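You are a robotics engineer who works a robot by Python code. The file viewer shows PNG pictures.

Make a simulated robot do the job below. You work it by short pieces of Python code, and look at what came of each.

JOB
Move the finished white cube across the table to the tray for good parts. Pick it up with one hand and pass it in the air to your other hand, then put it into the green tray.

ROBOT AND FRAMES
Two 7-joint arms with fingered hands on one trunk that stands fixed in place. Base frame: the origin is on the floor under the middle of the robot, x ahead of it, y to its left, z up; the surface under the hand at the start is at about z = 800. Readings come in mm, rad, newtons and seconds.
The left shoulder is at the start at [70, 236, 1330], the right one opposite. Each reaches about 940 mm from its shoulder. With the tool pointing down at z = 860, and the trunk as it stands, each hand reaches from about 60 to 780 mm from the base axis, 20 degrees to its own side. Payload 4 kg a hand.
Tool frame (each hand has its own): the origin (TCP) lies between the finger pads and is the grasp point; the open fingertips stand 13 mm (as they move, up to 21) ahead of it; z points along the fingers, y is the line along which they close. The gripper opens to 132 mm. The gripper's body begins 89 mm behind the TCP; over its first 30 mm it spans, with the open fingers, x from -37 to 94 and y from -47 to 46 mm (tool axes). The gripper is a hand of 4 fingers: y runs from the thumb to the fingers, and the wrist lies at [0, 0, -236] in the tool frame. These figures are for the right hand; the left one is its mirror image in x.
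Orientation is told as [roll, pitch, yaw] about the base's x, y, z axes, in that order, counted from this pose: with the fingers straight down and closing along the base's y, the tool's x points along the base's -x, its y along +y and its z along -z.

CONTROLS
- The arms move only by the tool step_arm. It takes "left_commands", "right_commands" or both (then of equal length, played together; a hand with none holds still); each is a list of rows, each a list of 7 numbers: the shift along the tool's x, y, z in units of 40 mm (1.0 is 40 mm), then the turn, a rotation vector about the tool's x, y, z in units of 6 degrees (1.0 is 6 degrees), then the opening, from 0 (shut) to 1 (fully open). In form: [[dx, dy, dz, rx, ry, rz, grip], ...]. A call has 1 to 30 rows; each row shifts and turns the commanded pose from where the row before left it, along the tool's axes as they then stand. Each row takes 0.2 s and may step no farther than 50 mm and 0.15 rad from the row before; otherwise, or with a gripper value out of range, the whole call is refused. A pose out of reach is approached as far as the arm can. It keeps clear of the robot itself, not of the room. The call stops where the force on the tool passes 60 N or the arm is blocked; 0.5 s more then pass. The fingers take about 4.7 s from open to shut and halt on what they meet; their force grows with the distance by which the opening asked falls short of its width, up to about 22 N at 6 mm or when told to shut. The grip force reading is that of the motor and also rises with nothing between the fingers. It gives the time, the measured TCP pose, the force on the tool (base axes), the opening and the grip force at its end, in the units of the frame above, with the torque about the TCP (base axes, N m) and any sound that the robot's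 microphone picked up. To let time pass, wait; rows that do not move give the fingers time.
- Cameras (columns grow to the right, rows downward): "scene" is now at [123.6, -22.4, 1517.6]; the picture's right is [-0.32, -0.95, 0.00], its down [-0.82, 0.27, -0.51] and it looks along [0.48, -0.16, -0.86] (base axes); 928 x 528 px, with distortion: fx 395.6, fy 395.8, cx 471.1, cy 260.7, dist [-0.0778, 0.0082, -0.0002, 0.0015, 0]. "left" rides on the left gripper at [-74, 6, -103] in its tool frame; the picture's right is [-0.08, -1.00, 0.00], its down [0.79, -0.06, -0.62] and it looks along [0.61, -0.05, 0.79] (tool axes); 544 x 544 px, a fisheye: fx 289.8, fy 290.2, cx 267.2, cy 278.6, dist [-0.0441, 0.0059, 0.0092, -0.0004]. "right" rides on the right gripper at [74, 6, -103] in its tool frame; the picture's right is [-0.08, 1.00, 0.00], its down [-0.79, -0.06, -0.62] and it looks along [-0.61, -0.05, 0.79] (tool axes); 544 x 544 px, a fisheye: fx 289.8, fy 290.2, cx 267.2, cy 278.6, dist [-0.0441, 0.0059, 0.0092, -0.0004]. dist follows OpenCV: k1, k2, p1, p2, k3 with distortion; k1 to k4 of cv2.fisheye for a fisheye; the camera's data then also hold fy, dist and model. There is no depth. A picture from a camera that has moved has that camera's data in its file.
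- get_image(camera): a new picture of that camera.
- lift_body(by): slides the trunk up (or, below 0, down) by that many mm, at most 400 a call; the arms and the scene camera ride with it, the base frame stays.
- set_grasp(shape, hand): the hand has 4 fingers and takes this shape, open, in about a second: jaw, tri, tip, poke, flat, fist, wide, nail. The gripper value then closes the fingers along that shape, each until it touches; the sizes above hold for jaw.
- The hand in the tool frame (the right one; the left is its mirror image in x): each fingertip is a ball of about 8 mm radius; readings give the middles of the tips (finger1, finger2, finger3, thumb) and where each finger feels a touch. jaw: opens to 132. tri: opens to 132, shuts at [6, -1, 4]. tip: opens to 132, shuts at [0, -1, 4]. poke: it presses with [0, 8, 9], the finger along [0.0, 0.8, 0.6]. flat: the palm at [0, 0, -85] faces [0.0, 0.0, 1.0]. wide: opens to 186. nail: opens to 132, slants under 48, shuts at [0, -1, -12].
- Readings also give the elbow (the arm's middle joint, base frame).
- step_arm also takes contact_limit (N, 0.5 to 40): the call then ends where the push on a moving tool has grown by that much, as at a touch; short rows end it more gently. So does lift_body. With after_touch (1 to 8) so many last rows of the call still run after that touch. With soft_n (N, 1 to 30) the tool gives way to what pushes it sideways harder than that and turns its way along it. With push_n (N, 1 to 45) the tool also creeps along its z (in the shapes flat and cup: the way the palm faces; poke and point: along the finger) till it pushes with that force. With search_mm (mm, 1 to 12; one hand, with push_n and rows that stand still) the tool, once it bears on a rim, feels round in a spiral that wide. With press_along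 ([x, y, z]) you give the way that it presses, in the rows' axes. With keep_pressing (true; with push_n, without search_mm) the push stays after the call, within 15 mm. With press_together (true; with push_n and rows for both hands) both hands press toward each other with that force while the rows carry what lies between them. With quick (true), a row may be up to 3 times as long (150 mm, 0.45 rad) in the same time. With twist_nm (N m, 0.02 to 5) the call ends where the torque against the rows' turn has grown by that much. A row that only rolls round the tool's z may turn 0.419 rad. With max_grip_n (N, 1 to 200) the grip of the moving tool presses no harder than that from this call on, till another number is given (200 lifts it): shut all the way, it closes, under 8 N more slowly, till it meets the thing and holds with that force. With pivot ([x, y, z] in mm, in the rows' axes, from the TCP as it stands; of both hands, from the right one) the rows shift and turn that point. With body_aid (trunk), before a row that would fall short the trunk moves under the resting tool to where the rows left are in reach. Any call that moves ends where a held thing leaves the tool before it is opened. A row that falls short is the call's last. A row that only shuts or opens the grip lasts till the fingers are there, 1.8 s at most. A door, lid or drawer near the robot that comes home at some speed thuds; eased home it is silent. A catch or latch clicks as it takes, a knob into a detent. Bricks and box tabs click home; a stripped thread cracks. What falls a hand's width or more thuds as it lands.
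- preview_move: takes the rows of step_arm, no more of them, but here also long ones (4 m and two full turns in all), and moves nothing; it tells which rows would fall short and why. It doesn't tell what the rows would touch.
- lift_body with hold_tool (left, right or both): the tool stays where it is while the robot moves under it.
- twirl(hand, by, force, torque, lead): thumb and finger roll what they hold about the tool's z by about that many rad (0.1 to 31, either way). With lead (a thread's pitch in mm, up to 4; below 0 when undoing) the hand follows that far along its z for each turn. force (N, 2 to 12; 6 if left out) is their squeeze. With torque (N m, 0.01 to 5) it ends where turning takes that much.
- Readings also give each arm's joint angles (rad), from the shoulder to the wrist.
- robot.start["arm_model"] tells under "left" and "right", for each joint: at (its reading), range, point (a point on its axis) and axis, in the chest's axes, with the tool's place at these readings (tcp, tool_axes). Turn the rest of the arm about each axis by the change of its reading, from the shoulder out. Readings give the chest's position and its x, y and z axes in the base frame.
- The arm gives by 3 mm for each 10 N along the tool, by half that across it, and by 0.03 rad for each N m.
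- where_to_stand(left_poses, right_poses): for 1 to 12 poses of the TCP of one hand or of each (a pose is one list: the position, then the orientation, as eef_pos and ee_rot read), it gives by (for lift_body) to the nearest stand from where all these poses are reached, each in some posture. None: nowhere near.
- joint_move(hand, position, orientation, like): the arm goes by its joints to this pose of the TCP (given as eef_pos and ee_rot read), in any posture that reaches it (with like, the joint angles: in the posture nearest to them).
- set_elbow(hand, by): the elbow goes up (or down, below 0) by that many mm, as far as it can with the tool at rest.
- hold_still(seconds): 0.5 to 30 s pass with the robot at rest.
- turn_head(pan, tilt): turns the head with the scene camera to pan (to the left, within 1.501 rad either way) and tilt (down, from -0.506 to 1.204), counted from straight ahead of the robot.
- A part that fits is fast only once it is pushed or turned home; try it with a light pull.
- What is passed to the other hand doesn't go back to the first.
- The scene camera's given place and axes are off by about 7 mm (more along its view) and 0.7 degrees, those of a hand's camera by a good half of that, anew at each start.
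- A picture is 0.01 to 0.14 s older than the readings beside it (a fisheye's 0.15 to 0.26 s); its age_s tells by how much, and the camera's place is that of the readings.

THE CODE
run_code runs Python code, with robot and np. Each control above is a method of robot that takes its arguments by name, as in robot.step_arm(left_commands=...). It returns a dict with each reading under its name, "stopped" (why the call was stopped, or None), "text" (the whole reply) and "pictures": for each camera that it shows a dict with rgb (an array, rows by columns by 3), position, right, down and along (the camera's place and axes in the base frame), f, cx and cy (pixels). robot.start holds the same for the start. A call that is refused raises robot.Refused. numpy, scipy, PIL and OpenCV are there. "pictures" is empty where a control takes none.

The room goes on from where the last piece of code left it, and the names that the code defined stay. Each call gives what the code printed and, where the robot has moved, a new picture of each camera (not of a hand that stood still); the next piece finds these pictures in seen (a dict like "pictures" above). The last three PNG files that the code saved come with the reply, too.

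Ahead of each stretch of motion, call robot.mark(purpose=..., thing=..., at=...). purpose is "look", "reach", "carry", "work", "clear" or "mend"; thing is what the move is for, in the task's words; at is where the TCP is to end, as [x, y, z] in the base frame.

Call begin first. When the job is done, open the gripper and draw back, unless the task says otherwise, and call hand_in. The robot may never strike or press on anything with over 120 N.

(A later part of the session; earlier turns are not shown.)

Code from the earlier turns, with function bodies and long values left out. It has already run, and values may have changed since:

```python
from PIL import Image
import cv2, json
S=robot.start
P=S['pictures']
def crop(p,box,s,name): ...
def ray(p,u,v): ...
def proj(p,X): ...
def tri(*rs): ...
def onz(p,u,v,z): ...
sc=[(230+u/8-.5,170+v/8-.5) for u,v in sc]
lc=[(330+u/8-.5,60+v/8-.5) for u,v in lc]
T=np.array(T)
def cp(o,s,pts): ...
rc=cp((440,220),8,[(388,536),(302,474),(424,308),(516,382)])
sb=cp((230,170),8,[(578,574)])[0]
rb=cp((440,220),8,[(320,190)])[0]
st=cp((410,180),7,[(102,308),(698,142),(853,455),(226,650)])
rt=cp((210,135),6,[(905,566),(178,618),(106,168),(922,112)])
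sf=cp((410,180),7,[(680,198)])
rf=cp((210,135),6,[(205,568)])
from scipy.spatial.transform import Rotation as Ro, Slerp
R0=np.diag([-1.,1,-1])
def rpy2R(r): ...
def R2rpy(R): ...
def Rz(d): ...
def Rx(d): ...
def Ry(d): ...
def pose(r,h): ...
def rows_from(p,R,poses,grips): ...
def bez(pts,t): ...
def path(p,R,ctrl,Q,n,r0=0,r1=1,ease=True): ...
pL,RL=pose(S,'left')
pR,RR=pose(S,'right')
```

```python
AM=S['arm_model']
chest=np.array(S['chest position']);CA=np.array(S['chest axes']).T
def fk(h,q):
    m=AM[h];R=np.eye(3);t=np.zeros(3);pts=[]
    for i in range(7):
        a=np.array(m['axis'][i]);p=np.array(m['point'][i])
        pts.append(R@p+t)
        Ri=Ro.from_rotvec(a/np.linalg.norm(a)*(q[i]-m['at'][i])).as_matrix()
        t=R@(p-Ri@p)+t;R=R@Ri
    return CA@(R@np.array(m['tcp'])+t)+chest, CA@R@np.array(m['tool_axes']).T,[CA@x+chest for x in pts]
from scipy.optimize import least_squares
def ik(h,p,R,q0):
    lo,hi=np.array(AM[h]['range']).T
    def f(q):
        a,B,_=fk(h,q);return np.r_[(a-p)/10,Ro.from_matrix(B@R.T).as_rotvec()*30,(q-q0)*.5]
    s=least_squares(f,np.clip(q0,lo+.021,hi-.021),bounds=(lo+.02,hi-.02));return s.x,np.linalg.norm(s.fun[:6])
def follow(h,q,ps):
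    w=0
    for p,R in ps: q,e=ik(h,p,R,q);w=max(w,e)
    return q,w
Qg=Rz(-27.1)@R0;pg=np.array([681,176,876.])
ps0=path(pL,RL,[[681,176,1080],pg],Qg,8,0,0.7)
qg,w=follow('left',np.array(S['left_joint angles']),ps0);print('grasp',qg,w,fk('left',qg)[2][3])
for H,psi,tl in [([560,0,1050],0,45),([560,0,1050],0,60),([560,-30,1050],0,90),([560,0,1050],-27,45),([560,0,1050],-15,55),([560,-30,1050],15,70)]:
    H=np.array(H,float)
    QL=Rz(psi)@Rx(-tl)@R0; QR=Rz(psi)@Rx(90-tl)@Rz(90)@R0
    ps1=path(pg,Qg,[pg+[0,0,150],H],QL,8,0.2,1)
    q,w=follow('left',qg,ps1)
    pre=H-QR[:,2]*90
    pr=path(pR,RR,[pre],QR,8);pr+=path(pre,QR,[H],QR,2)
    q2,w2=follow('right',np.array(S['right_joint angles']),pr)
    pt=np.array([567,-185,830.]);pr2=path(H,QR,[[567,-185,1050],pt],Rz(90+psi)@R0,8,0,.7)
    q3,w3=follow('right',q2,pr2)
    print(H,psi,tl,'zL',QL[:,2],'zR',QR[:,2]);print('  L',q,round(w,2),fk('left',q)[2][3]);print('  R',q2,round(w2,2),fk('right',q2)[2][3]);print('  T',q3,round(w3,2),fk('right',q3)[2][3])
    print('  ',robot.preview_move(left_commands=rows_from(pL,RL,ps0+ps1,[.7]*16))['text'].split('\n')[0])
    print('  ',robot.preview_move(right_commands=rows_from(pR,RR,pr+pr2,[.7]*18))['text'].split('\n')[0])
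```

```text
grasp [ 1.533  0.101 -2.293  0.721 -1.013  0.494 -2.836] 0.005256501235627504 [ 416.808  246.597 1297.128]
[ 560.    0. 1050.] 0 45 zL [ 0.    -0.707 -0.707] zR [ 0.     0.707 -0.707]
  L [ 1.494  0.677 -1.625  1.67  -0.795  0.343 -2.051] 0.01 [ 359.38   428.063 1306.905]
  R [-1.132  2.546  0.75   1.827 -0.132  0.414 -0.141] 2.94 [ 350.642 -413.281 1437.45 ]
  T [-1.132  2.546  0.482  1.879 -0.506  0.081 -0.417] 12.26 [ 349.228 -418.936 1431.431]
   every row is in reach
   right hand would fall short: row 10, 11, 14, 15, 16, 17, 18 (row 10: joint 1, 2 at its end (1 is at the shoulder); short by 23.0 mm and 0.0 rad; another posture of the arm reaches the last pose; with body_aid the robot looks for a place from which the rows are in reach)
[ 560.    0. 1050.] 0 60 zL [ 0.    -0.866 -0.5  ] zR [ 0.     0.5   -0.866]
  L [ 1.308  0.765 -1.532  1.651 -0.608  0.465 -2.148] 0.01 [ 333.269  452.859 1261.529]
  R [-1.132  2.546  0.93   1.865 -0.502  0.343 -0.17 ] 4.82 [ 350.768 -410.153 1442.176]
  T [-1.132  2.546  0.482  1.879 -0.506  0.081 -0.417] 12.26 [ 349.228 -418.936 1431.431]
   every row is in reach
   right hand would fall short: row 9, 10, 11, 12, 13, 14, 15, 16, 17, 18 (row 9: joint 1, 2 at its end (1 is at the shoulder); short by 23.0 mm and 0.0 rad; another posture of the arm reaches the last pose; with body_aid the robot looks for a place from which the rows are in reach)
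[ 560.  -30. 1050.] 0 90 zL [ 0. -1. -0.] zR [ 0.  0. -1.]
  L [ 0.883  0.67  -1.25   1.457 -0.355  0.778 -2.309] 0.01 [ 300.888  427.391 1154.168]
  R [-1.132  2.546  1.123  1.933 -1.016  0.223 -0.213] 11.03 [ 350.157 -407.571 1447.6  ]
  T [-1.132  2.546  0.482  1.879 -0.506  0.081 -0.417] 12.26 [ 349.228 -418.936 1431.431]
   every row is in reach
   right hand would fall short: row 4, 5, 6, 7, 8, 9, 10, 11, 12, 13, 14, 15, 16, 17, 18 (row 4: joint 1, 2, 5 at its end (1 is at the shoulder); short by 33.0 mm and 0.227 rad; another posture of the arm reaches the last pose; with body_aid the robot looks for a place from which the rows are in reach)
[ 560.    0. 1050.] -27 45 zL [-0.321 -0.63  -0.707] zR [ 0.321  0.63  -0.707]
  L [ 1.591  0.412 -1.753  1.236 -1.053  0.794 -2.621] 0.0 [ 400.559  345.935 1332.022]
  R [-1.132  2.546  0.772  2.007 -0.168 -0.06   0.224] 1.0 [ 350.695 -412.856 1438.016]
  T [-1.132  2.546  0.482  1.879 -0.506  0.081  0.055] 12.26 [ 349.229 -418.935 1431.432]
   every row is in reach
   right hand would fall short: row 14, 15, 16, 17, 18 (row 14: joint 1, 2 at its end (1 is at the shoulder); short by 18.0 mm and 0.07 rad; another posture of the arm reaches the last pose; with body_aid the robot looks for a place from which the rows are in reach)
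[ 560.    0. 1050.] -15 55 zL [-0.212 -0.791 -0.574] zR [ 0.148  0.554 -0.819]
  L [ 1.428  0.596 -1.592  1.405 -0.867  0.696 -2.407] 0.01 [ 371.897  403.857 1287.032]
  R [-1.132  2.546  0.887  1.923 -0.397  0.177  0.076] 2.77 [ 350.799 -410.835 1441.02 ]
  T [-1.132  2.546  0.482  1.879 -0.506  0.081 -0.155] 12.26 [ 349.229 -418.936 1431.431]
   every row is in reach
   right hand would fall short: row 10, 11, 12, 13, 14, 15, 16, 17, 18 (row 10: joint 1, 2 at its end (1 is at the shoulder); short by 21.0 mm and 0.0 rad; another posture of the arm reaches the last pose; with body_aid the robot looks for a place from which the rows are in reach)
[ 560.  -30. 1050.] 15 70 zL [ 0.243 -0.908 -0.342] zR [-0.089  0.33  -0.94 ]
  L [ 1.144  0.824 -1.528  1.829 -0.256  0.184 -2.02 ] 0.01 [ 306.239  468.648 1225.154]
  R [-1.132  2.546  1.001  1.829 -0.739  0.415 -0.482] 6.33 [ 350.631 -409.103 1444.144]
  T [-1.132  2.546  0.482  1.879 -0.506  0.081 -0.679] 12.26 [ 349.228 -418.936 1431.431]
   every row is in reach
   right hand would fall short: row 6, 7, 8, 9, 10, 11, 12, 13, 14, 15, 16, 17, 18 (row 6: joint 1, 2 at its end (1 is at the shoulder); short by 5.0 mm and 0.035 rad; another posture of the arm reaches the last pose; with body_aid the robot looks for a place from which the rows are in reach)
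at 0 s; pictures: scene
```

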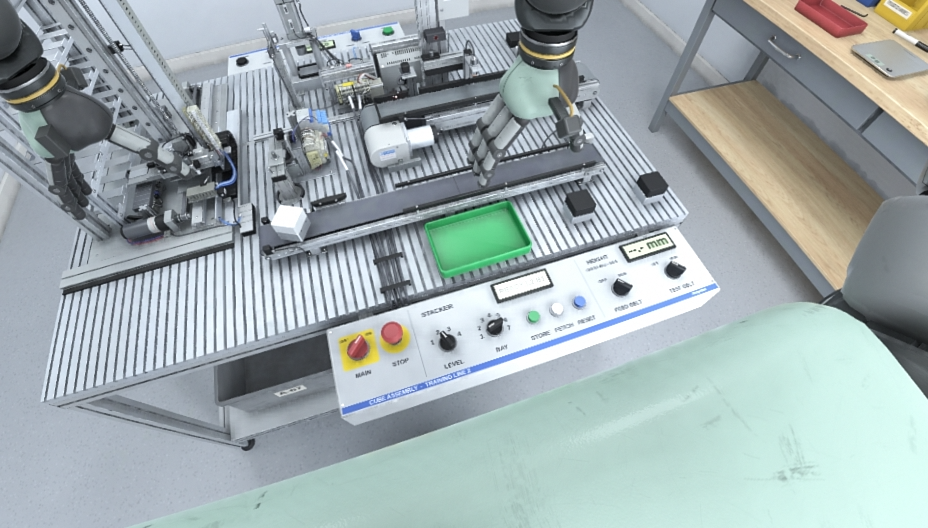

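```python
for d in (80,110,140):
  D=np.array([0,0,d])
  for H,psi,tl in [([560,0,1030],0,45),([560,0,1030],-15,45),([540,0,1030],-27,45),([560,0,1030],-10,55)]:
    H=np.array(H,float)+D
    ps0=path(pL,RL,[[681,176,1110],pg+D],Qg,8,0,0.7)
    qg,w0=follow('left',np.array(S['left_joint angles']),ps0)
    QL=Rz(psi)@Rx(-tl)@R0; QR=Rz(psi)@Rx(90-tl)@Rz(90)@R0
    ps1=path(pg+D,Qg,[pg+D+[0,0,150],H],QL,8,0.2,1);ps1+=path(H,QL,[H-QL[:,2]*110],QL,2)
    q,w=follow('left',qg,ps1[:8])
    pre=H-QR[:,2]*90
    pr=path(pR,RR,[pre],QR,8);pr+=path(pre,QR,[H],QR,2)
    q2,w2=follow('right',np.array(S['right_joint angles']),pr)
    pt=np.array([567,-185,825.])+D;pr2=path(H,QR,[[567,-185,1030+d],pt],Rz(90)@R0,8,0,.7)
    q3,w3=follow('right',q2,pr2)
    print(d,H-D,psi,tl);print('  G',qg,round(w0,2));print('  L',q,round(w,2));print('  R',q2,round(w2,2));print('  T',q3,round(w3,2))
    print('  ',robot.preview_move(left_commands=rows_from(pL,RL,ps0+ps1,[.7]*18))['text'].split('\n')[0][:150])
    print('  ',robot.preview_move(right_commands=rows_from(pR,RR,pr+pr2,[.7]*18))['text'].split('\n')[0][:150])
print('panel front',tri(ray(P['scene'],341,415),ray(P['left'],329,296)))
```

```text
80 [ 560.    0. 1030.] 0 45
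  G [ 1.69   0.168 -2.229  0.878 -1.127  0.488 -2.832] 0.01
  L [ 1.577  0.688 -1.562  1.702 -0.878  0.388 -1.981] 0.01
  R [-1.132  2.546  0.906  1.766 -0.285  0.512 -0.122] 0.28
  T [-1.132  2.546  0.638  1.842 -0.695  0.148 -0.405] 7.74
   every row is in reach
   right hand would fall short: row 15, 16, 17, 18 (row 15: joint 1, 2 at its end (1 is at the shoulder); short by 50.0 mm and 0.175 rad; another posture
80 [ 560.    0. 1030.] -15 45
  G [ 1.69   0.168 -2.229  0.878 -1.127  0.488 -2.832] 0.01
  L [ 1.612  0.567 -1.597  1.478 -1.013  0.628 -2.298] 0.01
  R [-1.044  2.546  0.813  1.918 -0.205  0.24   0.133] 0.0
  T [-1.132  2.546  0.638  1.842 -0.695  0.148 -0.405] 7.74
   every row is in reach
   right hand would fall short: row 15, 16, 17, 18 (row 15: joint 1, 2 at its end (1 is at the shoulder); short by 42.0 mm and 0.157 rad; another posture
80 [ 540.    0. 1030.] -27 45
  G [ 1.69   0.168 -2.229  0.878 -1.127  0.488 -2.832] 0.01
  L [ 1.659  0.483 -1.665  1.382 -1.11   0.779 -2.526] 0.01
  R [-1.004  2.524  0.821  2.092 -0.259 -0.032  0.33 ] 0.0
  T [-1.132  2.546  0.638  1.842 -0.695  0.148 -0.405] 7.74
   every row is in reach
   right hand would fall short: row 15, 16, 17, 18 (row 15: joint 1, 2 at its end (1 is at the shoulder); short by 34.0 mm and 0.14 rad; another posture 
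80 [ 560.    0. 1030.] -10 55
  G [ 1.69   0.168 -2.229  0.878 -1.127  0.488 -2.832] 0.01
  L [ 1.477  0.672 -1.504  1.547 -0.872  0.623 -2.232] 0.01
  R [-1.132  2.546  1.058  1.848 -0.572  0.326  0.015] 1.01
  T [-1.132  2.546  0.638  1.842 -0.695  0.148 -0.405] 7.74
   every row is in reach
   right hand would fall short: row 14, 15, 16, 17, 18 (row 14: joint 1, 2 at its end (1 is at the shoulder); short by 16.0 mm and 0.052 rad; another pos
110 [ 560.    0. 1030.] 0 45
  G [ 1.744  0.179 -2.216  0.908 -1.168  0.504 -2.837] 0.01
  L [ 1.619  0.688 -1.53   1.707 -0.919  0.416 -1.949] 0.01
  R [-1.081  2.546  0.923  1.764 -0.307  0.554 -0.087] 0.01
  T [-1.132  2.546  0.712  1.824 -0.785  0.179 -0.406] 6.25
   every row is in reach
   right hand would fall short: row 15, 16, 17, 18 (row 15: joint 1, 2 at its end (1 is at the shoulder); short by 38.0 mm and 0.14 rad; another posture 
110 [ 560.    0. 1030.] -15 45
  G [ 1.744  0.179 -2.216  0.908 -1.168  0.504 -2.837] 0.01
  L [ 1.651  0.566 -1.567  1.48  -1.056  0.652 -2.278] 0.01
  R [-0.983  2.536  0.829  1.927 -0.232  0.281  0.172] 0.0
  T [-1.132  2.546  0.712  1.824 -0.785  0.179 -0.406] 6.25
   every row is in reach
   right hand would fall short: row 15, 16, 17, 18 (row 15: joint 1, 2 at its end (1 is at the shoulder); short by 32.0 mm and 0.122 rad; another posture
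110 [ 540.    0. 1030.] -27 45
  G [ 1.744  0.179 -2.216  0.908 -1.168  0.504 -2.837] 0.01
  L [ 1.698  0.483 -1.636  1.381 -1.156  0.804 -2.514] 0.01
  R [-0.938  2.514  0.842  2.101 -0.294  0.018  0.377] 0.0
  T [-1.132  2.546  0.712  1.824 -0.785  0.179 -0.406] 6.25
   every row is in reach
   right hand would fall short: row 15, 16, 17, 18 (row 15: joint 1, 2 at its end (1 is at the shoulder); short by 25.0 mm and 0.105 rad; another posture
110 [ 560.    0. 1030.] -10 55
  G [ 1.744  0.179 -2.216  0.908 -1.168  0.504 -2.837] 0.01
  L [ 1.513  0.676 -1.469  1.559 -0.911  0.638 -2.2  ] 0.01
  R [-1.132  2.546  1.152  1.822 -0.671  0.367  0.016] 0.37
  T [-1.132  2.546  0.712  1.824 -0.785  0.179 -0.406] 6.25
   every row is in reach
   right hand would fall short: row 15, 16, 17, 18 (row 15: joint 1, 2 at its end (1 is at the shoulder); short by 51.0 mm and 0.14 rad; another posture 
140 [ 560.    0. 1030.] 0 45
  G [ 1.795  0.185 -2.207  0.925 -1.21   0.527 -2.848] 0.01
  L [ 1.66   0.684 -1.497  1.703 -0.962  0.447 -1.922] 0.01
  R [-1.019  2.546  0.922  1.766 -0.31   0.597 -0.044] 0.01
  T [-1.132  2.546  0.79   1.804 -0.881  0.212 -0.412] 4.96
   every row is in reach
   right hand would fall short: row 15, 16, 17, 18 (row 15: joint 1, 2 at its end (1 is at the shoulder); short by 30.0 mm and 0.105 rad; another posture
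140 [ 560.    0. 1030.] -15 45
  G [ 1.795  0.185 -2.207  0.925 -1.21   0.527 -2.848] 0.01
  L [ 1.691  0.562 -1.536  1.472 -1.102  0.678 -2.264] 0.01
  R [-0.927  2.528  0.849  1.928 -0.261  0.327  0.209] 0.0
  T [-1.132  2.546  0.79   1.804 -0.881  0.212 -0.412] 4.96
   every row is in reach
   right hand would fall short: row 15, 16, 17, 18 (row 15: joint 1, 2 at its end (1 is at the shoulder); short by 23.0 mm and 0.087 rad; another posture
140 [ 540.    0. 1030.] -27 45
  G [ 1.795  0.185 -2.207  0.925 -1.21   0.527 -2.848] 0.01
  L [ 1.739  0.477 -1.608  1.37  -1.205  0.831 -2.509] 0.01
  R [-0.874  2.506  0.864  2.102 -0.326  0.073  0.421] 0.0
  T [-1.132  2.546  0.79   1.804 -0.881  0.212 -0.412] 4.96
   every row is in reach
   right hand would fall short: row 15, 16, 17, 18 (row 15: joint 1, 2 at its end (1 is at the shoulder); short by 16.0 mm and 0.07 rad; another posture 
140 [ 560.    0. 1030.] -10 55
  G [ 1.795  0.185 -2.207  0.925 -1.21   0.527 -2.848] 0.01
  L [ 1.549  0.675 -1.432  1.562 -0.954  0.655 -2.172] 0.01
  R [-1.124  2.546  1.234  1.797 -0.759  0.408  0.016] 0.04
  T [-1.132  2.546  0.79   1.804 -0.881  0.212 -0.412] 4.96
   every row is in reach
   right hand would fall short: row 15, 16, 17, 18 (row 15: joint 1, 2 at its end (1 is at the shoulder); short by 42.0 mm and 0.122 rad; another posture
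panel front (array([302.05 , 161.583, 788.103]), [2.1, 2.1])
at 0 s; pictures: scene
```

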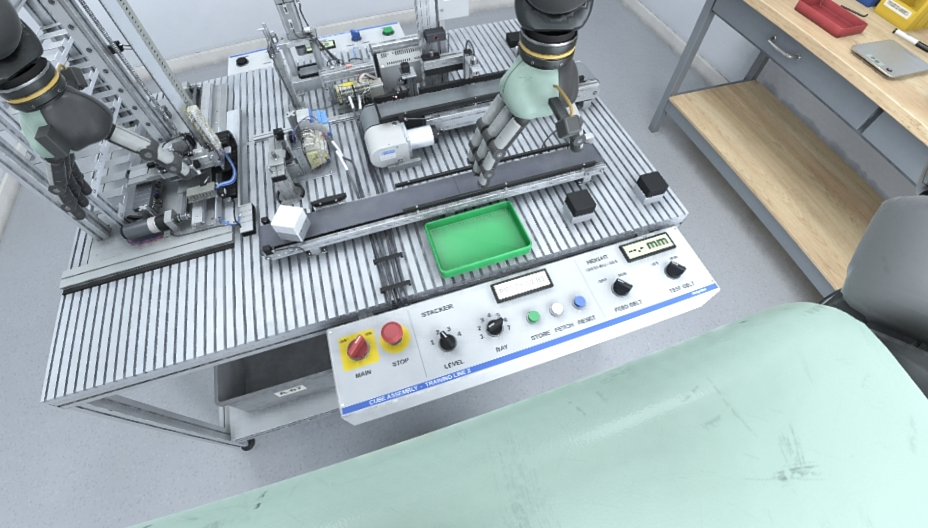

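```python
qR0=np.array(S['right_joint angles'])
def swing(q1):
    T=[fk('right',qR0+(q1-qR0)*t) for t in np.linspace(0,1,21)]
    X=np.array([t[0] for t in T]);a,b=X[0],X[-1]
    u=np.clip((X-a)@(b-a)/((b-a)@(b-a)),0,1)
    dev=np.linalg.norm(X-(a+u[:,None]*(b-a)),axis=1)
    return dev.max(),X[:,2].min(),np.linalg.norm(np.diff(X,axis=0),axis=1).sum(),X[dev.argmax()]
for H,psi,tl in [([560,0,1050],0,45),([520,-40,1080],0,45),([520,-40,1080],-27,45),([500,-50,1100],-15,45),([520,-40,1080],-15,35),([520,-40,1080],-15,60)]:
    H=np.array(H,float);QR=Rz(psi)@Rx(90-tl)@Rz(90)@R0;pre=H-QR[:,2]*120
    print(H,psi,tl,pre)
    for seed in ([0.7,.6,-1.,1.8,-.3,.3,0],[1.1,.8,-1.3,1.8,-.5,.3,0],[1.5,.8,-1.6,1.7,-.6,.3,0],[1.9,.8,-2.0,1.7,-.4,.3,0]):
        q,e=ik('right',pre,QR,np.array(seed));print('   ',q,round(e,2),swing(q))
```

```text
[ 560.    0. 1050.] 0 45 [ 560.     -84.853 1134.853]
    [ 1.423  0.824 -1.238  1.683 -1.181  0.425 -0.604] 0.02 (np.float64(226.46714010689894), np.float64(1103.2770579008502), np.float64(652.5185757042581), array([ 485.072, -450.76 , 1162.045]))
    [ 1.569  0.854 -1.462  1.709 -1.026  0.494 -0.542] 0.01 (np.float64(223.97129472985625), np.float64(1107.1550843429338), np.float64(642.7566095136183), array([ 483.101, -446.243, 1172.227]))
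    [ 1.738  0.86  -1.714  1.734 -0.848  0.557 -0.464] 0.01 (np.float64(221.11666047746678), np.float64(1111.4053090470281), np.float64(632.0120555196119), array([ 481.547, -443.982, 1169.394]))
    [ 2.004  0.81  -2.123  1.768 -0.524  0.633 -0.315] 0.01 (np.float64(212.25333076544797), np.float64(1116.7069789152147), np.float64(612.8208951493092), array([ 483.002, -433.922, 1173.432]))
[ 520.  -40. 1080.] 0 45 [ 520.    -124.853 1164.853]
    [ 1.39   0.964 -1.109  1.835 -1.26   0.47  -0.568] 0.02 (np.float64(215.4337914677807), np.float64(1123.0482314766537), np.float64(569.5291624389234), array([ 470.668, -436.29 , 1177.065]))
    [ 1.563  1.004 -1.356  1.856 -1.111  0.531 -0.521] 0.01 (np.float64(215.94455752612973), np.float64(1123.0482314766537), np.float64(569.5480255978447), array([ 470.161, -434.71 , 1184.597]))
    [ 1.772  1.02  -1.644  1.877 -0.941  0.587 -0.462] 0.01 (np.float64(217.77976105686167), np.float64(1123.0482314766537), np.float64(569.8736800340122), array([ 467.251, -437.003, 1182.904]))
    [ 2.104  0.975 -2.11   1.906 -0.639  0.659 -0.347] 0.01 (np.float64(213.78691292279777), np.float64(1123.0482314766537), np.float64(562.0500300631288), array([ 466.309, -434.597, 1176.355]))
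[ 520.  -40. 1080.] -27 45 [ 481.478 -115.604 1164.853]
    [ 1.207  1.118 -0.907  2.297 -1.137  0.064  0.076] 0.01 (np.float64(179.03319697324818), np.float64(1123.0482314766537), np.float64(490.9912128280462), array([ 465.137, -401.006, 1166.94 ]))
    [ 1.432  1.173 -1.188  2.304 -1.008  0.087  0.096] 0.01 (np.float64(188.66175370135107), np.float64(1123.0482314766537), np.float64(510.99271879225375), array([ 463.399, -410.127, 1169.748]))
    [ 1.706  1.197 -1.517  2.31  -0.88   0.107  0.116] 0.01 (np.float64(200.66740983080942), np.float64(1123.0482314766537), np.float64(535.2440101791041), array([ 463.002, -420.271, 1178.21 ]))
    [ 2.107  1.17  -1.997  2.317 -0.693  0.131  0.149] 0.01 (np.float64(211.6231346363066), np.float64(1123.0482314766537), np.float64(559.8864853827153), array([ 459.007, -431.647, 1177.136]))
[ 500.  -50. 1100.] -15 45 [ 478.038 -131.962 1184.853]
    [ 1.261  1.13  -0.904  2.174 -1.185  0.307 -0.162] 0.01 (np.float64(185.0791409492293), np.float64(1123.0482314766537), np.float64(479.3921179008286), array([ 462.497, -402.941, 1181.23 ]))
    [ 1.477  1.184 -1.18   2.184 -1.055  0.338 -0.138] 0.01 (np.float64(193.67804714621315), np.float64(1123.0482314766537), np.float64(497.4035472157957), array([ 459.933, -411.17 , 1183.153]))
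    [ 1.743  1.209 -1.506  2.192 -0.925  0.366 -0.111] 0.01 (np.float64(204.24239106734268), np.float64(1123.0482314766537), np.float64(520.038379423556), array([ 459.429, -420.123, 1189.65 ]))
    [ 2.14   1.187 -1.989  2.203 -0.732  0.399 -0.068] 0.01 (np.float64(214.99855539696327), np.float64(1123.0482314766537), np.float64(544.0016469955234), array([ 454.533, -431.574, 1187.981]))
[ 520.  -40. 1080.] -15 35 [ 494.559 -134.949 1148.829]
    [ 1.029  1.222 -0.906  2.133 -0.902  0.321 -0.329] 0.01 (np.float64(170.50098738150697), np.float64(1123.0482314766537), np.float64(453.1021304796445), array([ 473.822, -392.968, 1165.364]))
    [ 1.281  1.27  -1.22   2.14  -0.778  0.346 -0.298] 0.01 (np.float64(184.58727818046412), np.float64(1123.0482314766537), np.float64(482.64270173331846), array([ 470.065, -406.649, 1168.328]))
    [ 1.573  1.287 -1.568  2.147 -0.664  0.366 -0.267] 0.01 (np.float64(199.359284357149), np.float64(1123.0482314766537), np.float64(515.7866961491773), array([ 465.026, -421.247, 1169.898]))
    [ 1.973  1.261 -2.048  2.154 -0.501  0.388 -0.223] 0.01 (np.float64(214.7087790929006), np.float64(1123.0482314766537), np.float64(549.6997496741895), array([ 461.211, -435.282, 1176.149]))
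[ 520.  -40. 1080.] -15 60 [ 504.471  -97.956 1183.923]
    [ 1.557  0.824 -1.125  1.995 -1.445  0.231 -0.067] 0.01 (np.float64(213.9787315182533), np.float64(1123.0482314766537), np.float64(593.5255850484565), array([ 465.894, -433.53 , 1180.97 ]))
    [ 1.716  0.864 -1.341  2.013 -1.302  0.288 -0.039] 0.01 (np.float64(213.79306901674778), np.float64(1123.0482314766537), np.float64(588.8748939794694), array([ 464.867, -433.14 , 1181.464]))
    [ 1.911  0.881 -1.6    2.031 -1.137  0.346 -0.001] 0.01 (np.float64(212.52503852293194), np.float64(1123.0482314766537), np.float64(583.5436590369118), array([ 464.18 , -431.954, 1180.844]))
    [ 2.237  0.835 -2.035  2.058 -0.841  0.426  0.079] 0.01 (np.float64(208.1264125328522), np.float64(1123.0482314766537), np.float64(580.7966538475124), array([ 467.192, -426.143, 1185.462]))
at 0 s; pictures: none, as the robot has not moved
```

```python
def show(r,hs=('left','right')):
    print('stopped',r['stopped'],'clock',r['clock'])
    for l in r['text'].split('\n'):
        if l.startswith(tuple(x for x in ('left','right') if x not in hs)) and len(hs)<2: continue
        print(l)
robot.mark(purpose='reach',thing='white cube',at=[681,176,880])
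ps=path(pL,RL,[[681,176,1070],[681,176,950]],Qg,11,0,0.85)
r=robot.step_arm(left_commands=rows_from(pL,RL,ps,np.linspace(0.96,0.66,11)))
cmdL=ps[-1];show(r,('left',))
```

```text
stopped None clock 2.9
clock: 2.9
left_eef_pos: [682.1, 175.8, 951.0]
left_ee_rot: [0.0, -0.005, -0.469]
left_contact_force: [1.1, 0.4, 0.5]
left_torque: [0.03, 0.02, -0.01]
left_grip_width: 85.8
left_finger_force: 0.1
left_shape: jaw
left_fingertips: [[-22.3, 49.9, 5.0], [-0.1, 49.9, 4.9], [23.7, 48.5, 4.3], [0.7, -50.9, 5.2]]
left_joint angles: [1.735, 0.175, -2.316, 0.96, -1.031, 0.524, -2.738]
left_elbow: [416.4, 275.5, 1365.4]
left joints allow a turn about the tool's z of: [0.349, -6.109]
trunk travel left (down, up): [-809.0, 131.0]
chest position: [6.7, -0.5, 1330.3]
chest axes: [[1.0, 0.0, -0.004], [0.0, 1.0, 0.0005], [0.004, -0.0005, 1.0]]
head pan, tilt: [-0.323, 1.035]
at 3 s; pictures: scene, left
```

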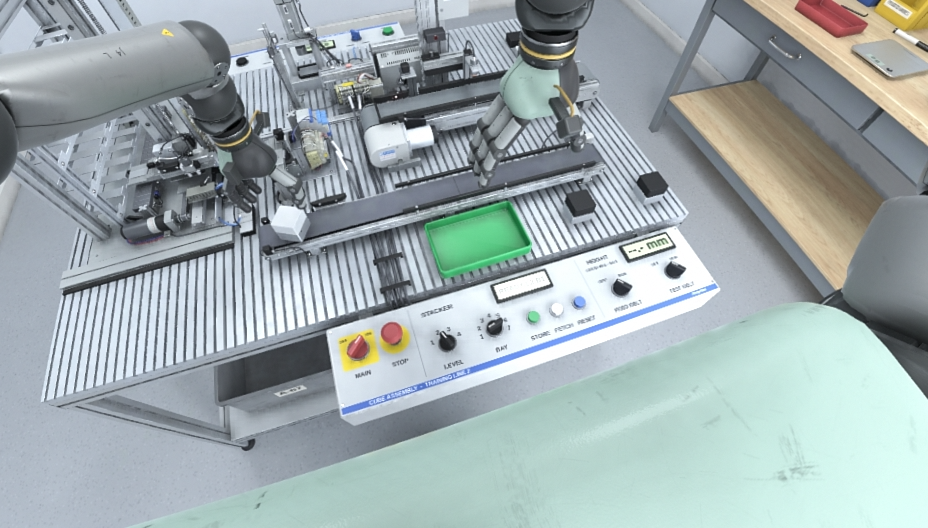

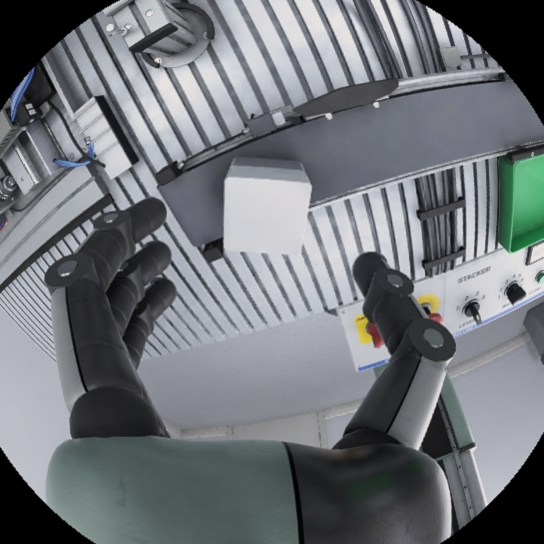

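```python
L1=seen['left'];S1=seen['scene']
crop(L1,(205,145,330,270),8,'a.png')
p,R=pose(r,'left')
tips=np.array(r['left_fingertips'])@R.T+p
def overlay(pic,pts,box,s,name,rad=None,edges=None):
    im=cv2.resize(np.ascontiguousarray(pic['rgb'][box[1]:box[3],box[0]:box[2]]),None,fx=s,fy=s,interpolation=cv2.INTER_CUBIC)
    uv=(proj(pic,pts)+.5-np.array(box[:2]))*s
    for X,u in zip(pts,uv):
        cv2.circle(im,tuple(int(x) for x in u),2,(255,0,0),-1)
        if rad: cv2.circle(im,tuple(int(x) for x in u),int(rad*pic['f']/np.linalg.norm(X-pic['position'])*s),(255,0,0),1)
    for i,j in (edges or []): cv2.line(im,tuple(int(x) for x in uv[i]),tuple(int(x) for x in uv[j]),(255,0,0),1)
    Image.fromarray(im).save(name)
overlay(L1,tips,(90,140,430,340),4,'b.png',8)
overlay(S1,tips,(200,130,340,260),7,'c.png',8)
```

```text
at 3 s; pictures: a.png, b.png, c.png
```

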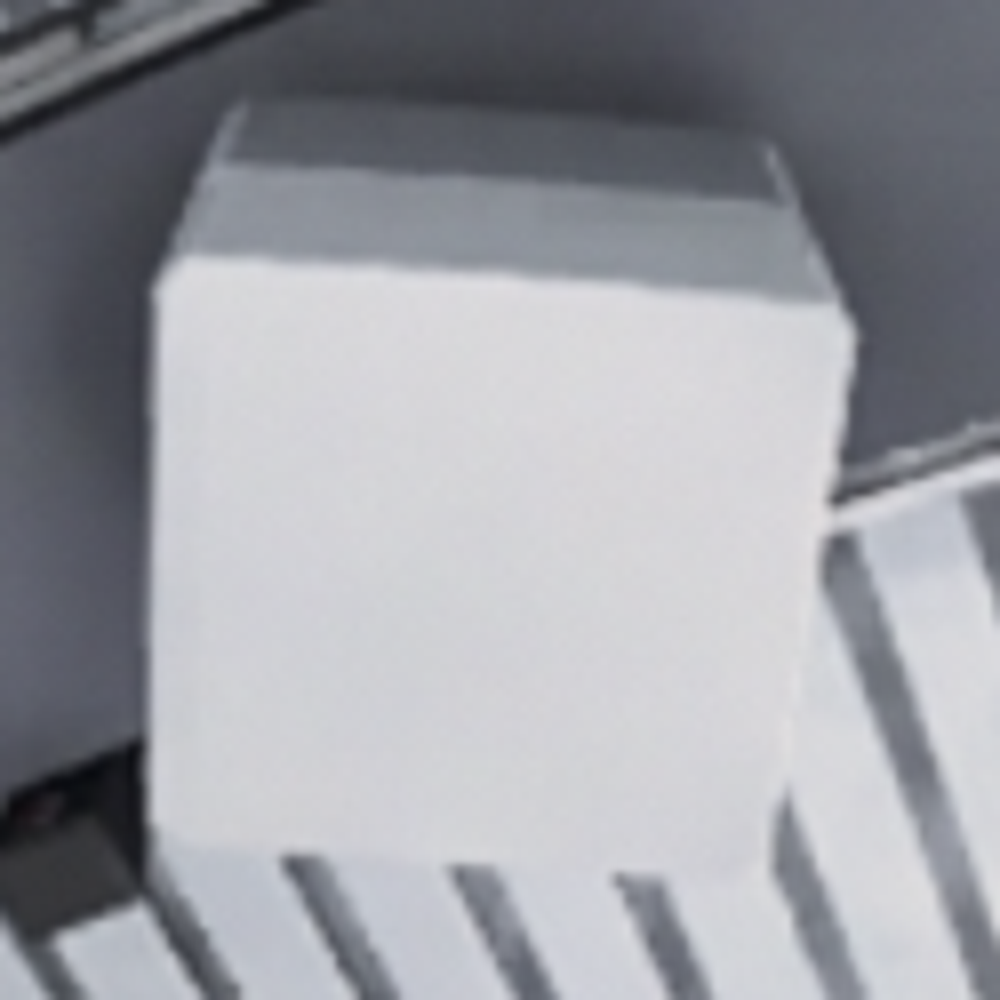

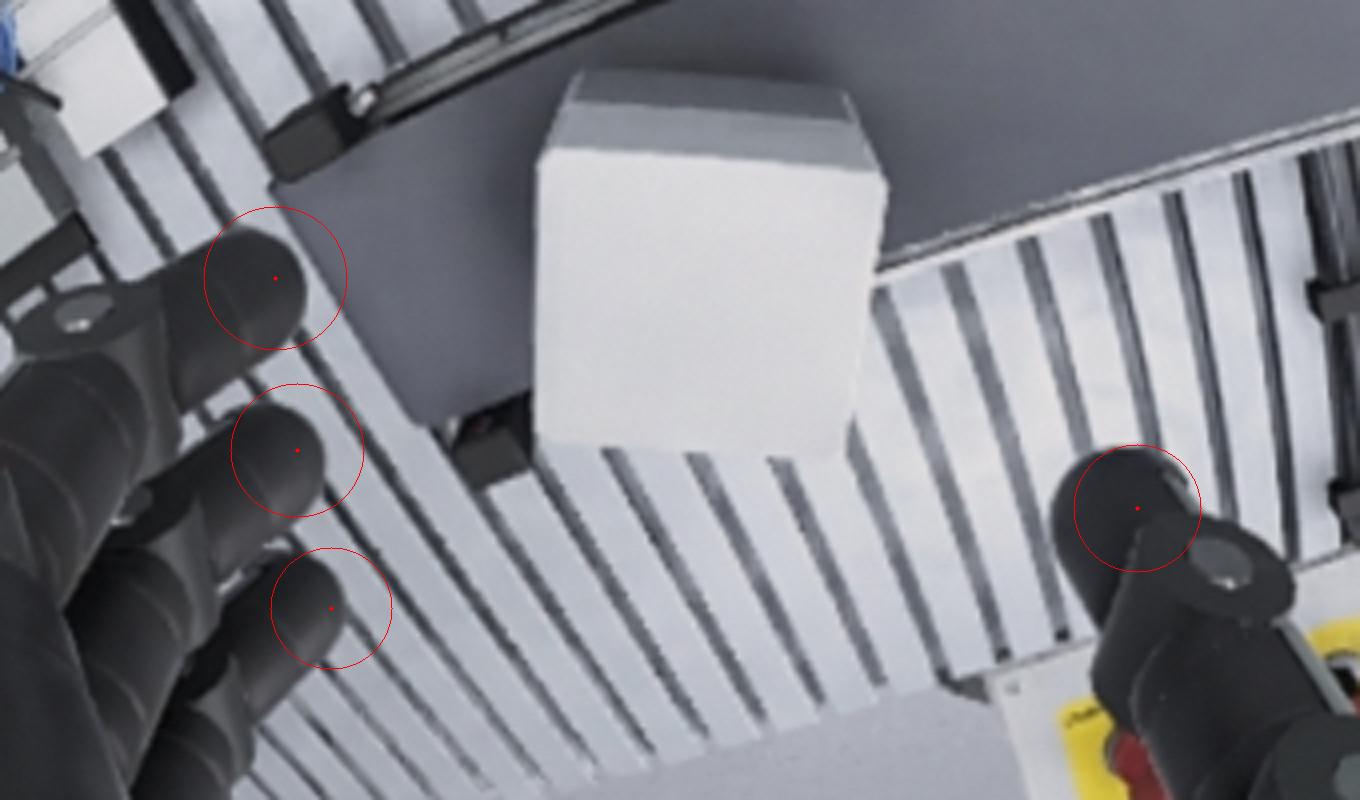

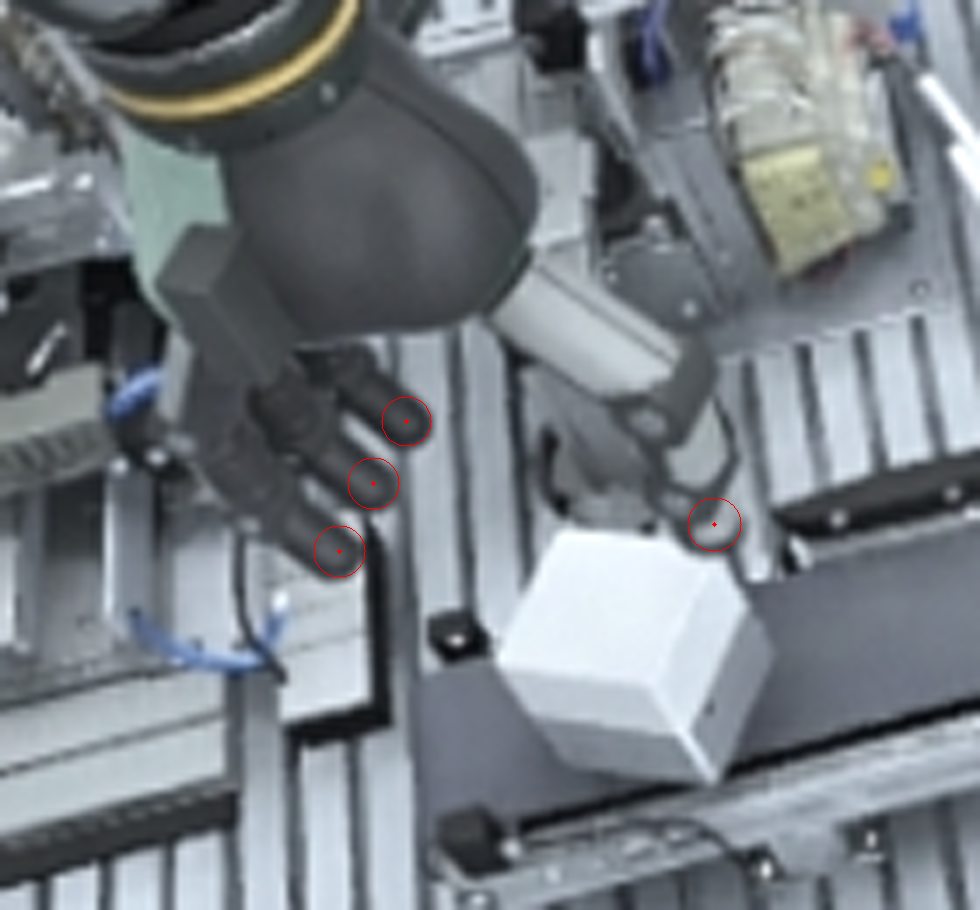

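```python
def adj(pic,x):
    A=np.stack([pic['right'],pic['down'],pic['along']],1)
    B=A@Ro.from_rotvec(np.radians(x[3:6])).as_matrix()
    q=dict(pic);q['position']=pic['position']+A@x[:3];q['right'],q['down'],q['along']=B.T;return q
CI={'scene':0,'left':6,'right':12}
CK=np.array([[1,1,1],[1,-1,1],[-1,-1,1],[-1,1,1],[1,1,-1],[1,-1,-1],[-1,-1,-1],[-1,1,-1]],float)/2
ED=[(0,1),(1,2),(2,3),(3,0),(4,5),(5,6),(6,7),(7,4),(0,4),(1,5),(2,6),(3,7)]
l1=cp((205,145),8,[(157,254),(862,305),(768,884),(143,846),(232,100),(778,137)])
cobs=[('scene',P['scene'],[0,1,2,3,6],sc+[sb]),('left',P['left'],[0,1,2,3],lc),('right',P['right'],[0,1,2,3,6],rc+[rb]),('left',L1,[0,1,2,3,4,5],l1)]
tipsn=np.array([[-23,49.5,5],[0,49.5,5],[23,49.5,5],[0,-51.3,4.5]])@R.T+p
fixed=[('left',L1,tipsn,cp((90,140),4,[(243,290),(268,462),(293,607),(1114,512)]),1.5),('scene',S1,tipsn,cp((200,130),7,[(405,421),(372,483),(337,552),(711,526)]),.7)]
lt=cp((200,0),4,[(1150,700),(1366,790),(1285,985),(1074,948)])
free=[[('scene',P['scene'],a),('right',P['right'],b),('left',P['left'],c)] for a,b,c in zip(st,rt,lt)]
def res(x):
    o=[x[0:3]/5,x[3:6]/.5,x[6:9]/3,x[9:12]/.3,x[12:15]/3,x[15:18]/.3]
    C=x[18:21]+(CK*x[22])@Rz(x[21]).T
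    for c,pic,ix,uv in cobs: o.append((proj(adj(pic,x[CI[c]:CI[c]+6]),C[ix])-uv).ravel()/.7)
    for c,pic,X,uv,s in fixed: o.append((proj(adj(pic,x[CI[c]:CI[c]+6]),X)-uv).ravel()/s)
    for i,f in enumerate(free):
        for c,pic,uv in f: o.append((proj(adj(pic,x[CI[c]:CI[c]+6]),x[23+3*i:26+3*i])-uv).ravel()/1.)
    return np.concatenate(o)
x0=np.r_[np.zeros(18),681,176,870,-27,48,629,-86,825,627,-281,825,508,-284,825,503,-89,825]
s=least_squares(res,x0);X=s.x;sd=np.sqrt(np.diag(np.linalg.inv(s.jac.T@s.jac)))
print(X[:18].reshape(3,6));print(X[18:23],sd[18:23]);print(X[23:].reshape(-1,3));print(np.abs(s.fun).max(),np.sqrt((s.fun**2).mean()))
```

```text
[[-0.164 -1.36   3.63  -0.047 -0.04  -0.041]
 [ 3.005 -0.212 -0.544  0.317  0.479  0.315]
 [-0.067  1.367 -4.143 -0.089  0.23   0.141]]
[680.993 174.26  875.887 -27.306  49.104] [0.467 0.482 0.912 0.317 0.303]
[[ 630.705  -84.305  824.431]
 [ 633.062 -281.391  825.836]
 [ 507.439 -282.75   826.801]
 [ 501.926  -88.371  828.449]]
1.5976914250652696 0.4961956947068846
at 3 s; pictures: none, as the robot has not moved
```

```python
Qg=Rz(-27.3)@R0;pg=np.array([680.5,174.6,881.5])
p,R=cmdL
ps=path(p,R,[pg],Qg,6)
rows=rows_from(p,R,ps,np.linspace(0.64,0.5,6))+[[0,0,0,0,0,0,0.0]]
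r=robot.step_arm(left_commands=rows);cmdL=ps[-1];show(r,('left',))
```

```text
stopped None clock 6.8
clock: 6.8
left_eef_pos: [680.4, 176.0, 882.6]
left_ee_rot: [0.0, 0.0, -0.479]
left_contact_force: [0.2, -0.2, -1.7]
left_torque: [-0.05, 0.0, -0.04]
left_grip_width: 45.7
left_finger_force: 22.1
left_shape: jaw
left_fingertips: [[-23.6, 29.9, 4.9], [-0.2, 29.9, 5.4], [23.2, 30.0, 4.9], [-0.4, -32.4, 2.3]]
left_touch: [[-23.2, 23.8, 5.1], [0.1, 25.2, 4.2], [22.9, 24.4, 5.6], [0.2, -24.6, 3.2]]
left_joint angles: [1.597, 0.129, -2.356, 0.848, -0.944, 0.504, -2.744]
left_elbow: [419.1, 260.0, 1316.0]
left joints allow a turn about the tool's z of: [0.349, -6.283]
trunk travel left (down, up): [-809.0, 131.0]
chest position: [7.2, -0.5, 1330.2]
chest axes: [[1.0, 0.0, -0.0044], [0.0, 1.0, 0.0004], [0.0044, -0.0004, 1.0]]
head pan, tilt: [-0.323, 1.035]
at 7 s; pictures: scene, left
```

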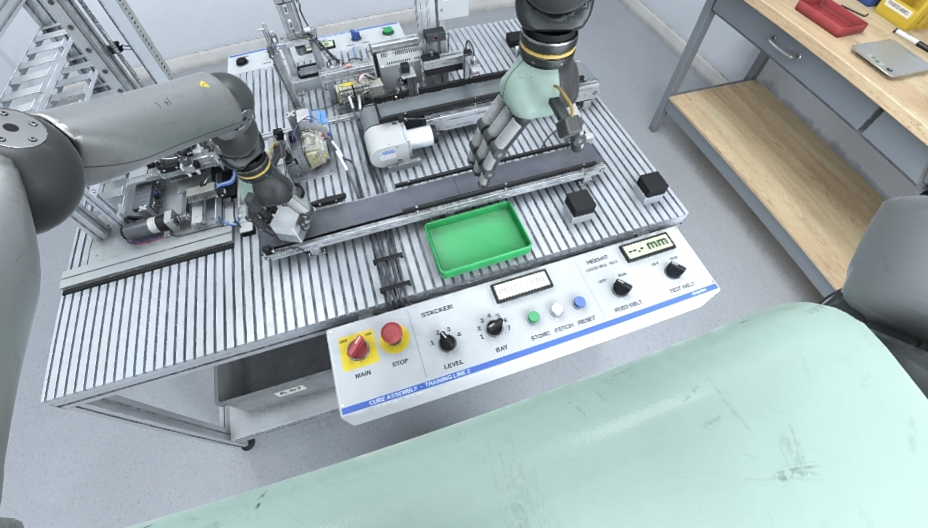

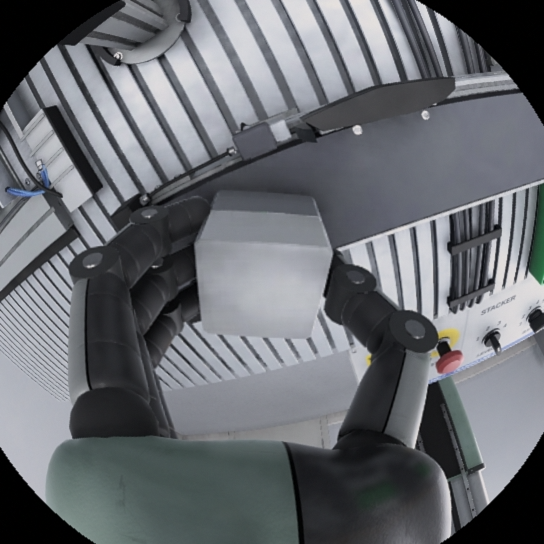

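```python
L2=adj(seen['left'],X[6:12]);p,R=pose(r,'left')
def on_tool_x(pic,p,R,u,v,x):
    o,d=ray(pic,u,v);o=R.T@(o-p);d=R.T@d;return o+d*(x-o[0])/d[0]
print('thumb knuckle',on_tool_x(L2,p,R,414,329,-12),on_tool_x(L2,p,R,438,335,-12),'dist',on_tool_x(L2,p,R,356,276,-11))
print('finger knuckle',on_tool_x(L2,p,R,92,260,-34),on_tool_x(L2,p,R,70,268,-34))
for H,psi,tl in [([520,-30,1070],-15,40),([520,-30,1060],-20,40),([510,-30,1060],-15,40),([520,-20,1050],-27,40),([500,-20,1060],-10,40),([500,-20,1060],-15,45)]:
    H=np.array(H,float);QL=Rz(psi)@Rx(-tl)@R0;QR=Rz(psi)@Rx(90-tl)@Rz(90)@R0;pre=H-QR[:,2]*125
    ps1=path(*cmdL,[pg+[0,0,170],H],QL,12,0.2,1);ps2=path(H,QL,[H-QL[:,2]*120],QL,3)
    q,w=follow('left',np.array(r['left_joint angles']),ps1);q_,w_=follow('left',q,ps2)
    print(H,psi,tl,pre);print('  L',q,q_,round(w_,2),robot.preview_move(left_commands=rows_from(*cmdL,ps1+ps2,[0]*15))['text'].split('\n')[0][:150])
    for seed in ([0.7,.6,-1.,1.8,-.3,.3,0],[1.1,.8,-1.3,1.8,-.5,.3,0]):
        q,e=ik('right',pre,QR,np.array(seed));print('  R',q,round(e,2),np.array(swing(q)[:3]),fk('right',q)[2][3])
    q2,w2=follow('right',q,path(pre,QR,[H],QR,3));q3,w3=follow('right',q2,path(H,QR,[[567,-185,1020],[567,-185,830]],Rz(75)@R0,8,0,.7));print('  ',q2,q3,round(w3,2))
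```

```text
thumb knuckle [-12.    -52.832 -43.544] [-12.    -62.317 -46.721] dist [-11.    -38.464 -13.872]
finger knuckle [-34.     47.069 -44.714] [-34.     52.673 -48.828]
[ 520.  -30. 1070.] -15 40 [ 495.217 -122.493 1150.348]
  L [ 1.658  0.54  -1.748  1.653 -0.854  0.492 -2.125] [ 1.84   0.665 -1.738  1.623 -1.002  0.707 -2.201] 0.0 every row is in reach
  R [ 1.13   1.143 -0.936  2.133 -1.027  0.262 -0.269] 0.01 [ 180.32  1123.048  488.746] [ 228.889 -541.491 1276.572]
  R [ 1.357  1.194 -1.227  2.142 -0.895  0.293 -0.238] 0.01 [ 190.392 1123.048  509.62 ] [ 224.036 -547.924 1308.431]
   [ 1.242  0.919 -1.335  2.025 -0.787  0.043 -0.287] [ 1.321  0.482 -1.765  1.296 -1.213 -0.13  -0.497] 0.0
[ 520.  -30. 1060.] -20 40 [ 487.25  -119.981 1140.348]
  L [ 1.654  0.498 -1.773  1.584 -0.875  0.559 -2.233] [ 1.843  0.6   -1.785  1.528 -1.022  0.778 -2.326] 0.0 every row is in reach
  R [ 1.069  1.177 -0.915  2.219 -0.977  0.158 -0.182] 0.01 [ 172.741 1120.776  476.982] [ 216.038 -547.146 1272.718]
  R [ 1.315  1.228 -1.22   2.226 -0.851  0.181 -0.156] 0.01 [ 185.251 1123.048  503.088] [ 212.504 -553.085 1304.82 ]
   [ 1.203  0.929 -1.334  2.069 -0.752 -0.063 -0.234] [ 1.313  0.484 -1.749  1.294 -1.221 -0.139 -0.503] 0.0
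[ 510.  -30. 1060.] -15 40 [ 485.217 -122.493 1140.348]
  L [ 1.644  0.554 -1.758  1.69  -0.834  0.464 -2.115] [ 1.826  0.688 -1.739  1.672 -0.98   0.678 -2.181] 0.0 every row is in reach
  R [ 1.091  1.166 -0.931  2.167 -1.002  0.245 -0.272] 0.01 [ 175.698 1122.02   480.623] [ 220.321 -545.316 1273.888]
  R [ 1.328  1.216 -1.23   2.176 -0.873  0.273 -0.243] 0.01 [ 187.072 1123.048  504.289] [ 216.508 -551.316 1305.592]
   [ 1.214  0.932 -1.34   2.051 -0.769  0.02  -0.297] [ 1.317  0.483 -1.758  1.295 -1.217 -0.134 -0.5  ] 0.0
[ 520.  -20. 1050.] -27 40 [ 476.528 -105.319 1130.348]
  L [ 1.665  0.453 -1.822  1.494 -0.913  0.663 -2.393] [ 1.866  0.51  -1.882  1.39  -1.056  0.904 -2.52 ] 0.0 every row is in reach
  R [ 1.025  1.176 -0.913  2.333 -0.942 -0.025 -0.038] 0.01 [ 166.079 1108.4    481.512] [ 213.603 -547.    1266.244]
  R [ 1.281  1.228 -1.225  2.337 -0.817 -0.008 -0.018] 0.01 [ 179.628 1112.099  509.873] [ 211.636 -553.034 1299.939]
   [ 1.168  0.907 -1.345  2.121 -0.717 -0.234 -0.142] [ 1.307  0.485 -1.738  1.292 -1.227 -0.145 -0.508] 0.01
[ 500.  -20. 1060.] -10 40 [ 483.372 -114.301 1140.348]
  L [ 1.644  0.625 -1.758  1.799 -0.797  0.378 -2.016] [ 1.824  0.784 -1.72   1.807 -0.945  0.596 -2.061] 0.0 every row is in reach
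  R [ 1.13   1.125 -0.963  2.119 -1.033  0.305 -0.343] 0.01 [ 178.928 1121.129  496.967] [ 233.987 -538.187 1273.354]
  R [ 1.352  1.174 -1.25   2.129 -0.898  0.337 -0.31 ] 0.01 [ 188.018 1123.048  515.75 ] [ 229.941 -544.719 1305.638]
   [ 1.233  0.905 -1.355  2.029 -0.787  0.082 -0.347] [ 1.325  0.482 -1.773  1.297 -1.208 -0.125 -0.494] 0.0
[ 500.  -20. 1060.] -15 45 [ 477.123 -105.377 1148.388]
  L [ 1.6    0.632 -1.745  1.733 -0.774  0.492 -2.14 ] [ 1.778  0.776 -1.735  1.704 -0.925  0.715 -2.214] 0.0 every row is in reach
  R [ 1.203  1.082 -0.961  2.195 -1.125  0.194 -0.164] 0.01 [ 180.731 1123.048  509.786] [ 249.739 -530.475 1280.935]
  R [ 1.417  1.133 -1.235  2.204 -0.989  0.225 -0.138] 0.01 [ 188.722 1123.048  525.624] [ 243.454 -537.949 1314.61 ]
   [ 1.278  0.872 -1.359  2.073 -0.87  -0.035 -0.206] [ 1.322  0.482 -1.766  1.296 -1.212 -0.129 -0.497] 0.0
at 7 s; pictures: scene
```

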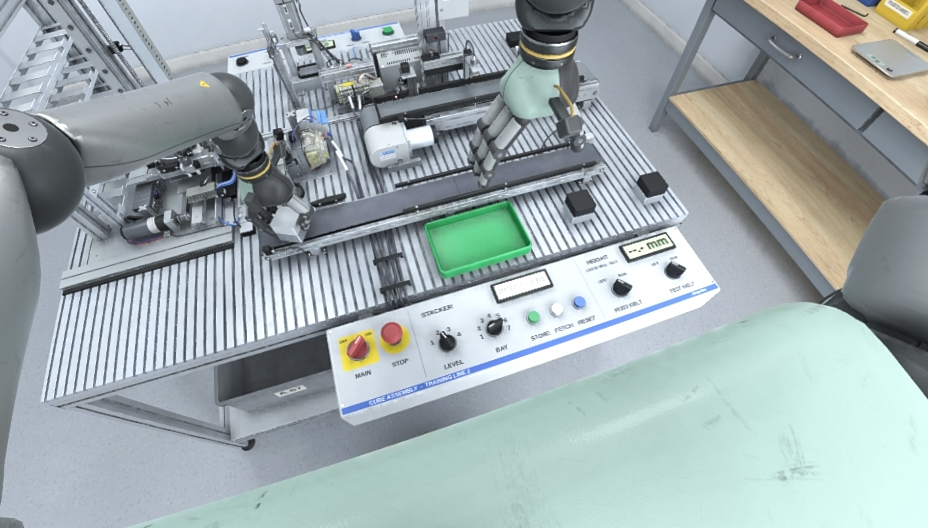

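```python
H=np.array([520,-30,1060.]);psi,tl=-20,40
QL=Rz(psi)@Rx(-tl)@R0;QR=Rz(psi)@Rx(90-tl)@Rz(90)@R0
robot.mark(purpose='carry',thing='white cube',at=H.tolist())
ps=path(*cmdL,[pg+[0,0,170],H],QL,16,0.15,1)
r=robot.step_arm(left_commands=rows_from(*cmdL,ps,[0]*16));cmdL=ps[-1];show(r,('left',));rL=r
```

```text
stopped stopped in row 12 (left hand): the held thing left the tool; the commanded pose is now the measured one clock 9.5
clock: 9.5
left_eef_pos: [566.0, 29.4, 1054.9]
left_ee_rot: [-0.522, -0.011, -0.379]
left_contact_force: [0.3, -0.2, 0.8]
left_torque: [0.01, -0.04, -0.04]
left_grip_width: 20.4
left_finger_force: 0.1
left_shape: jaw
left_fingertips: [[-23.8, 17.9, 4.6], [0.0, 17.9, 5.1], [23.7, 18.2, 5.4], [-0.1, -13.6, 1.7]]
left_joint angles: [1.772, 0.459, -1.894, 1.461, -0.988, 0.602, -2.379]
left_elbow: [385.5, 363.8, 1384.7]
left joints allow a turn about the tool's z of: [1.047, -5.585]
trunk travel left (down, up): [-810.0, 130.0]
chest position: [6.3, -0.1, 1330.3]
chest axes: [[1.0, 0.0, -0.0038], [0.0, 1.0, 0.0001], [0.0038, -0.0001, 1.0]]
head pan, tilt: [-0.323, 1.035]
heard: thud
stopped in row 12 (left hand): the held thing left the tool; the commanded pose is now the measured one
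at 10 s; pictures: scene, left
```

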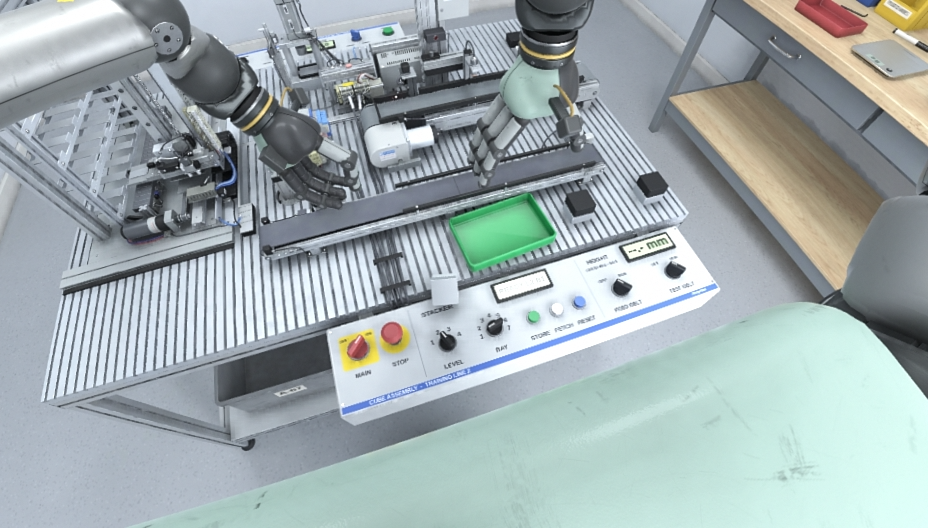

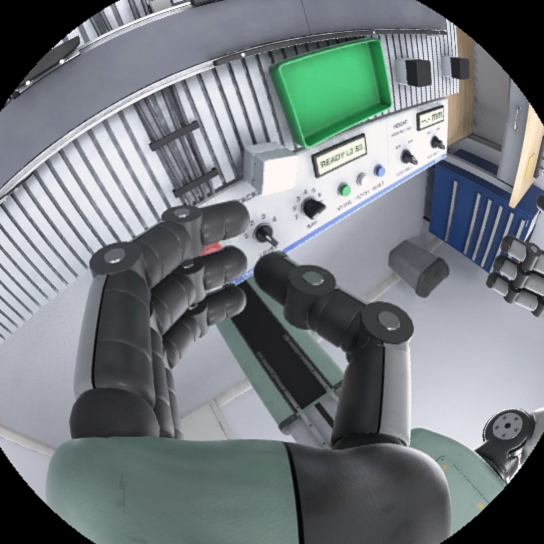

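```python
def pics():
    return {c:robot.get_image(camera=c)['pictures'][c] for c in ('scene','left','right')}
G=pics()
crop(G['scene'],(320,180,730,400),3.4,'a.png')
crop(G['right'],(20,10,500,290),3,'b.png')
crop(G['left'],(200,20,480,280),4,'c.png')
```

```text
at 10 s; pictures: a.png, b.png, c.png
```

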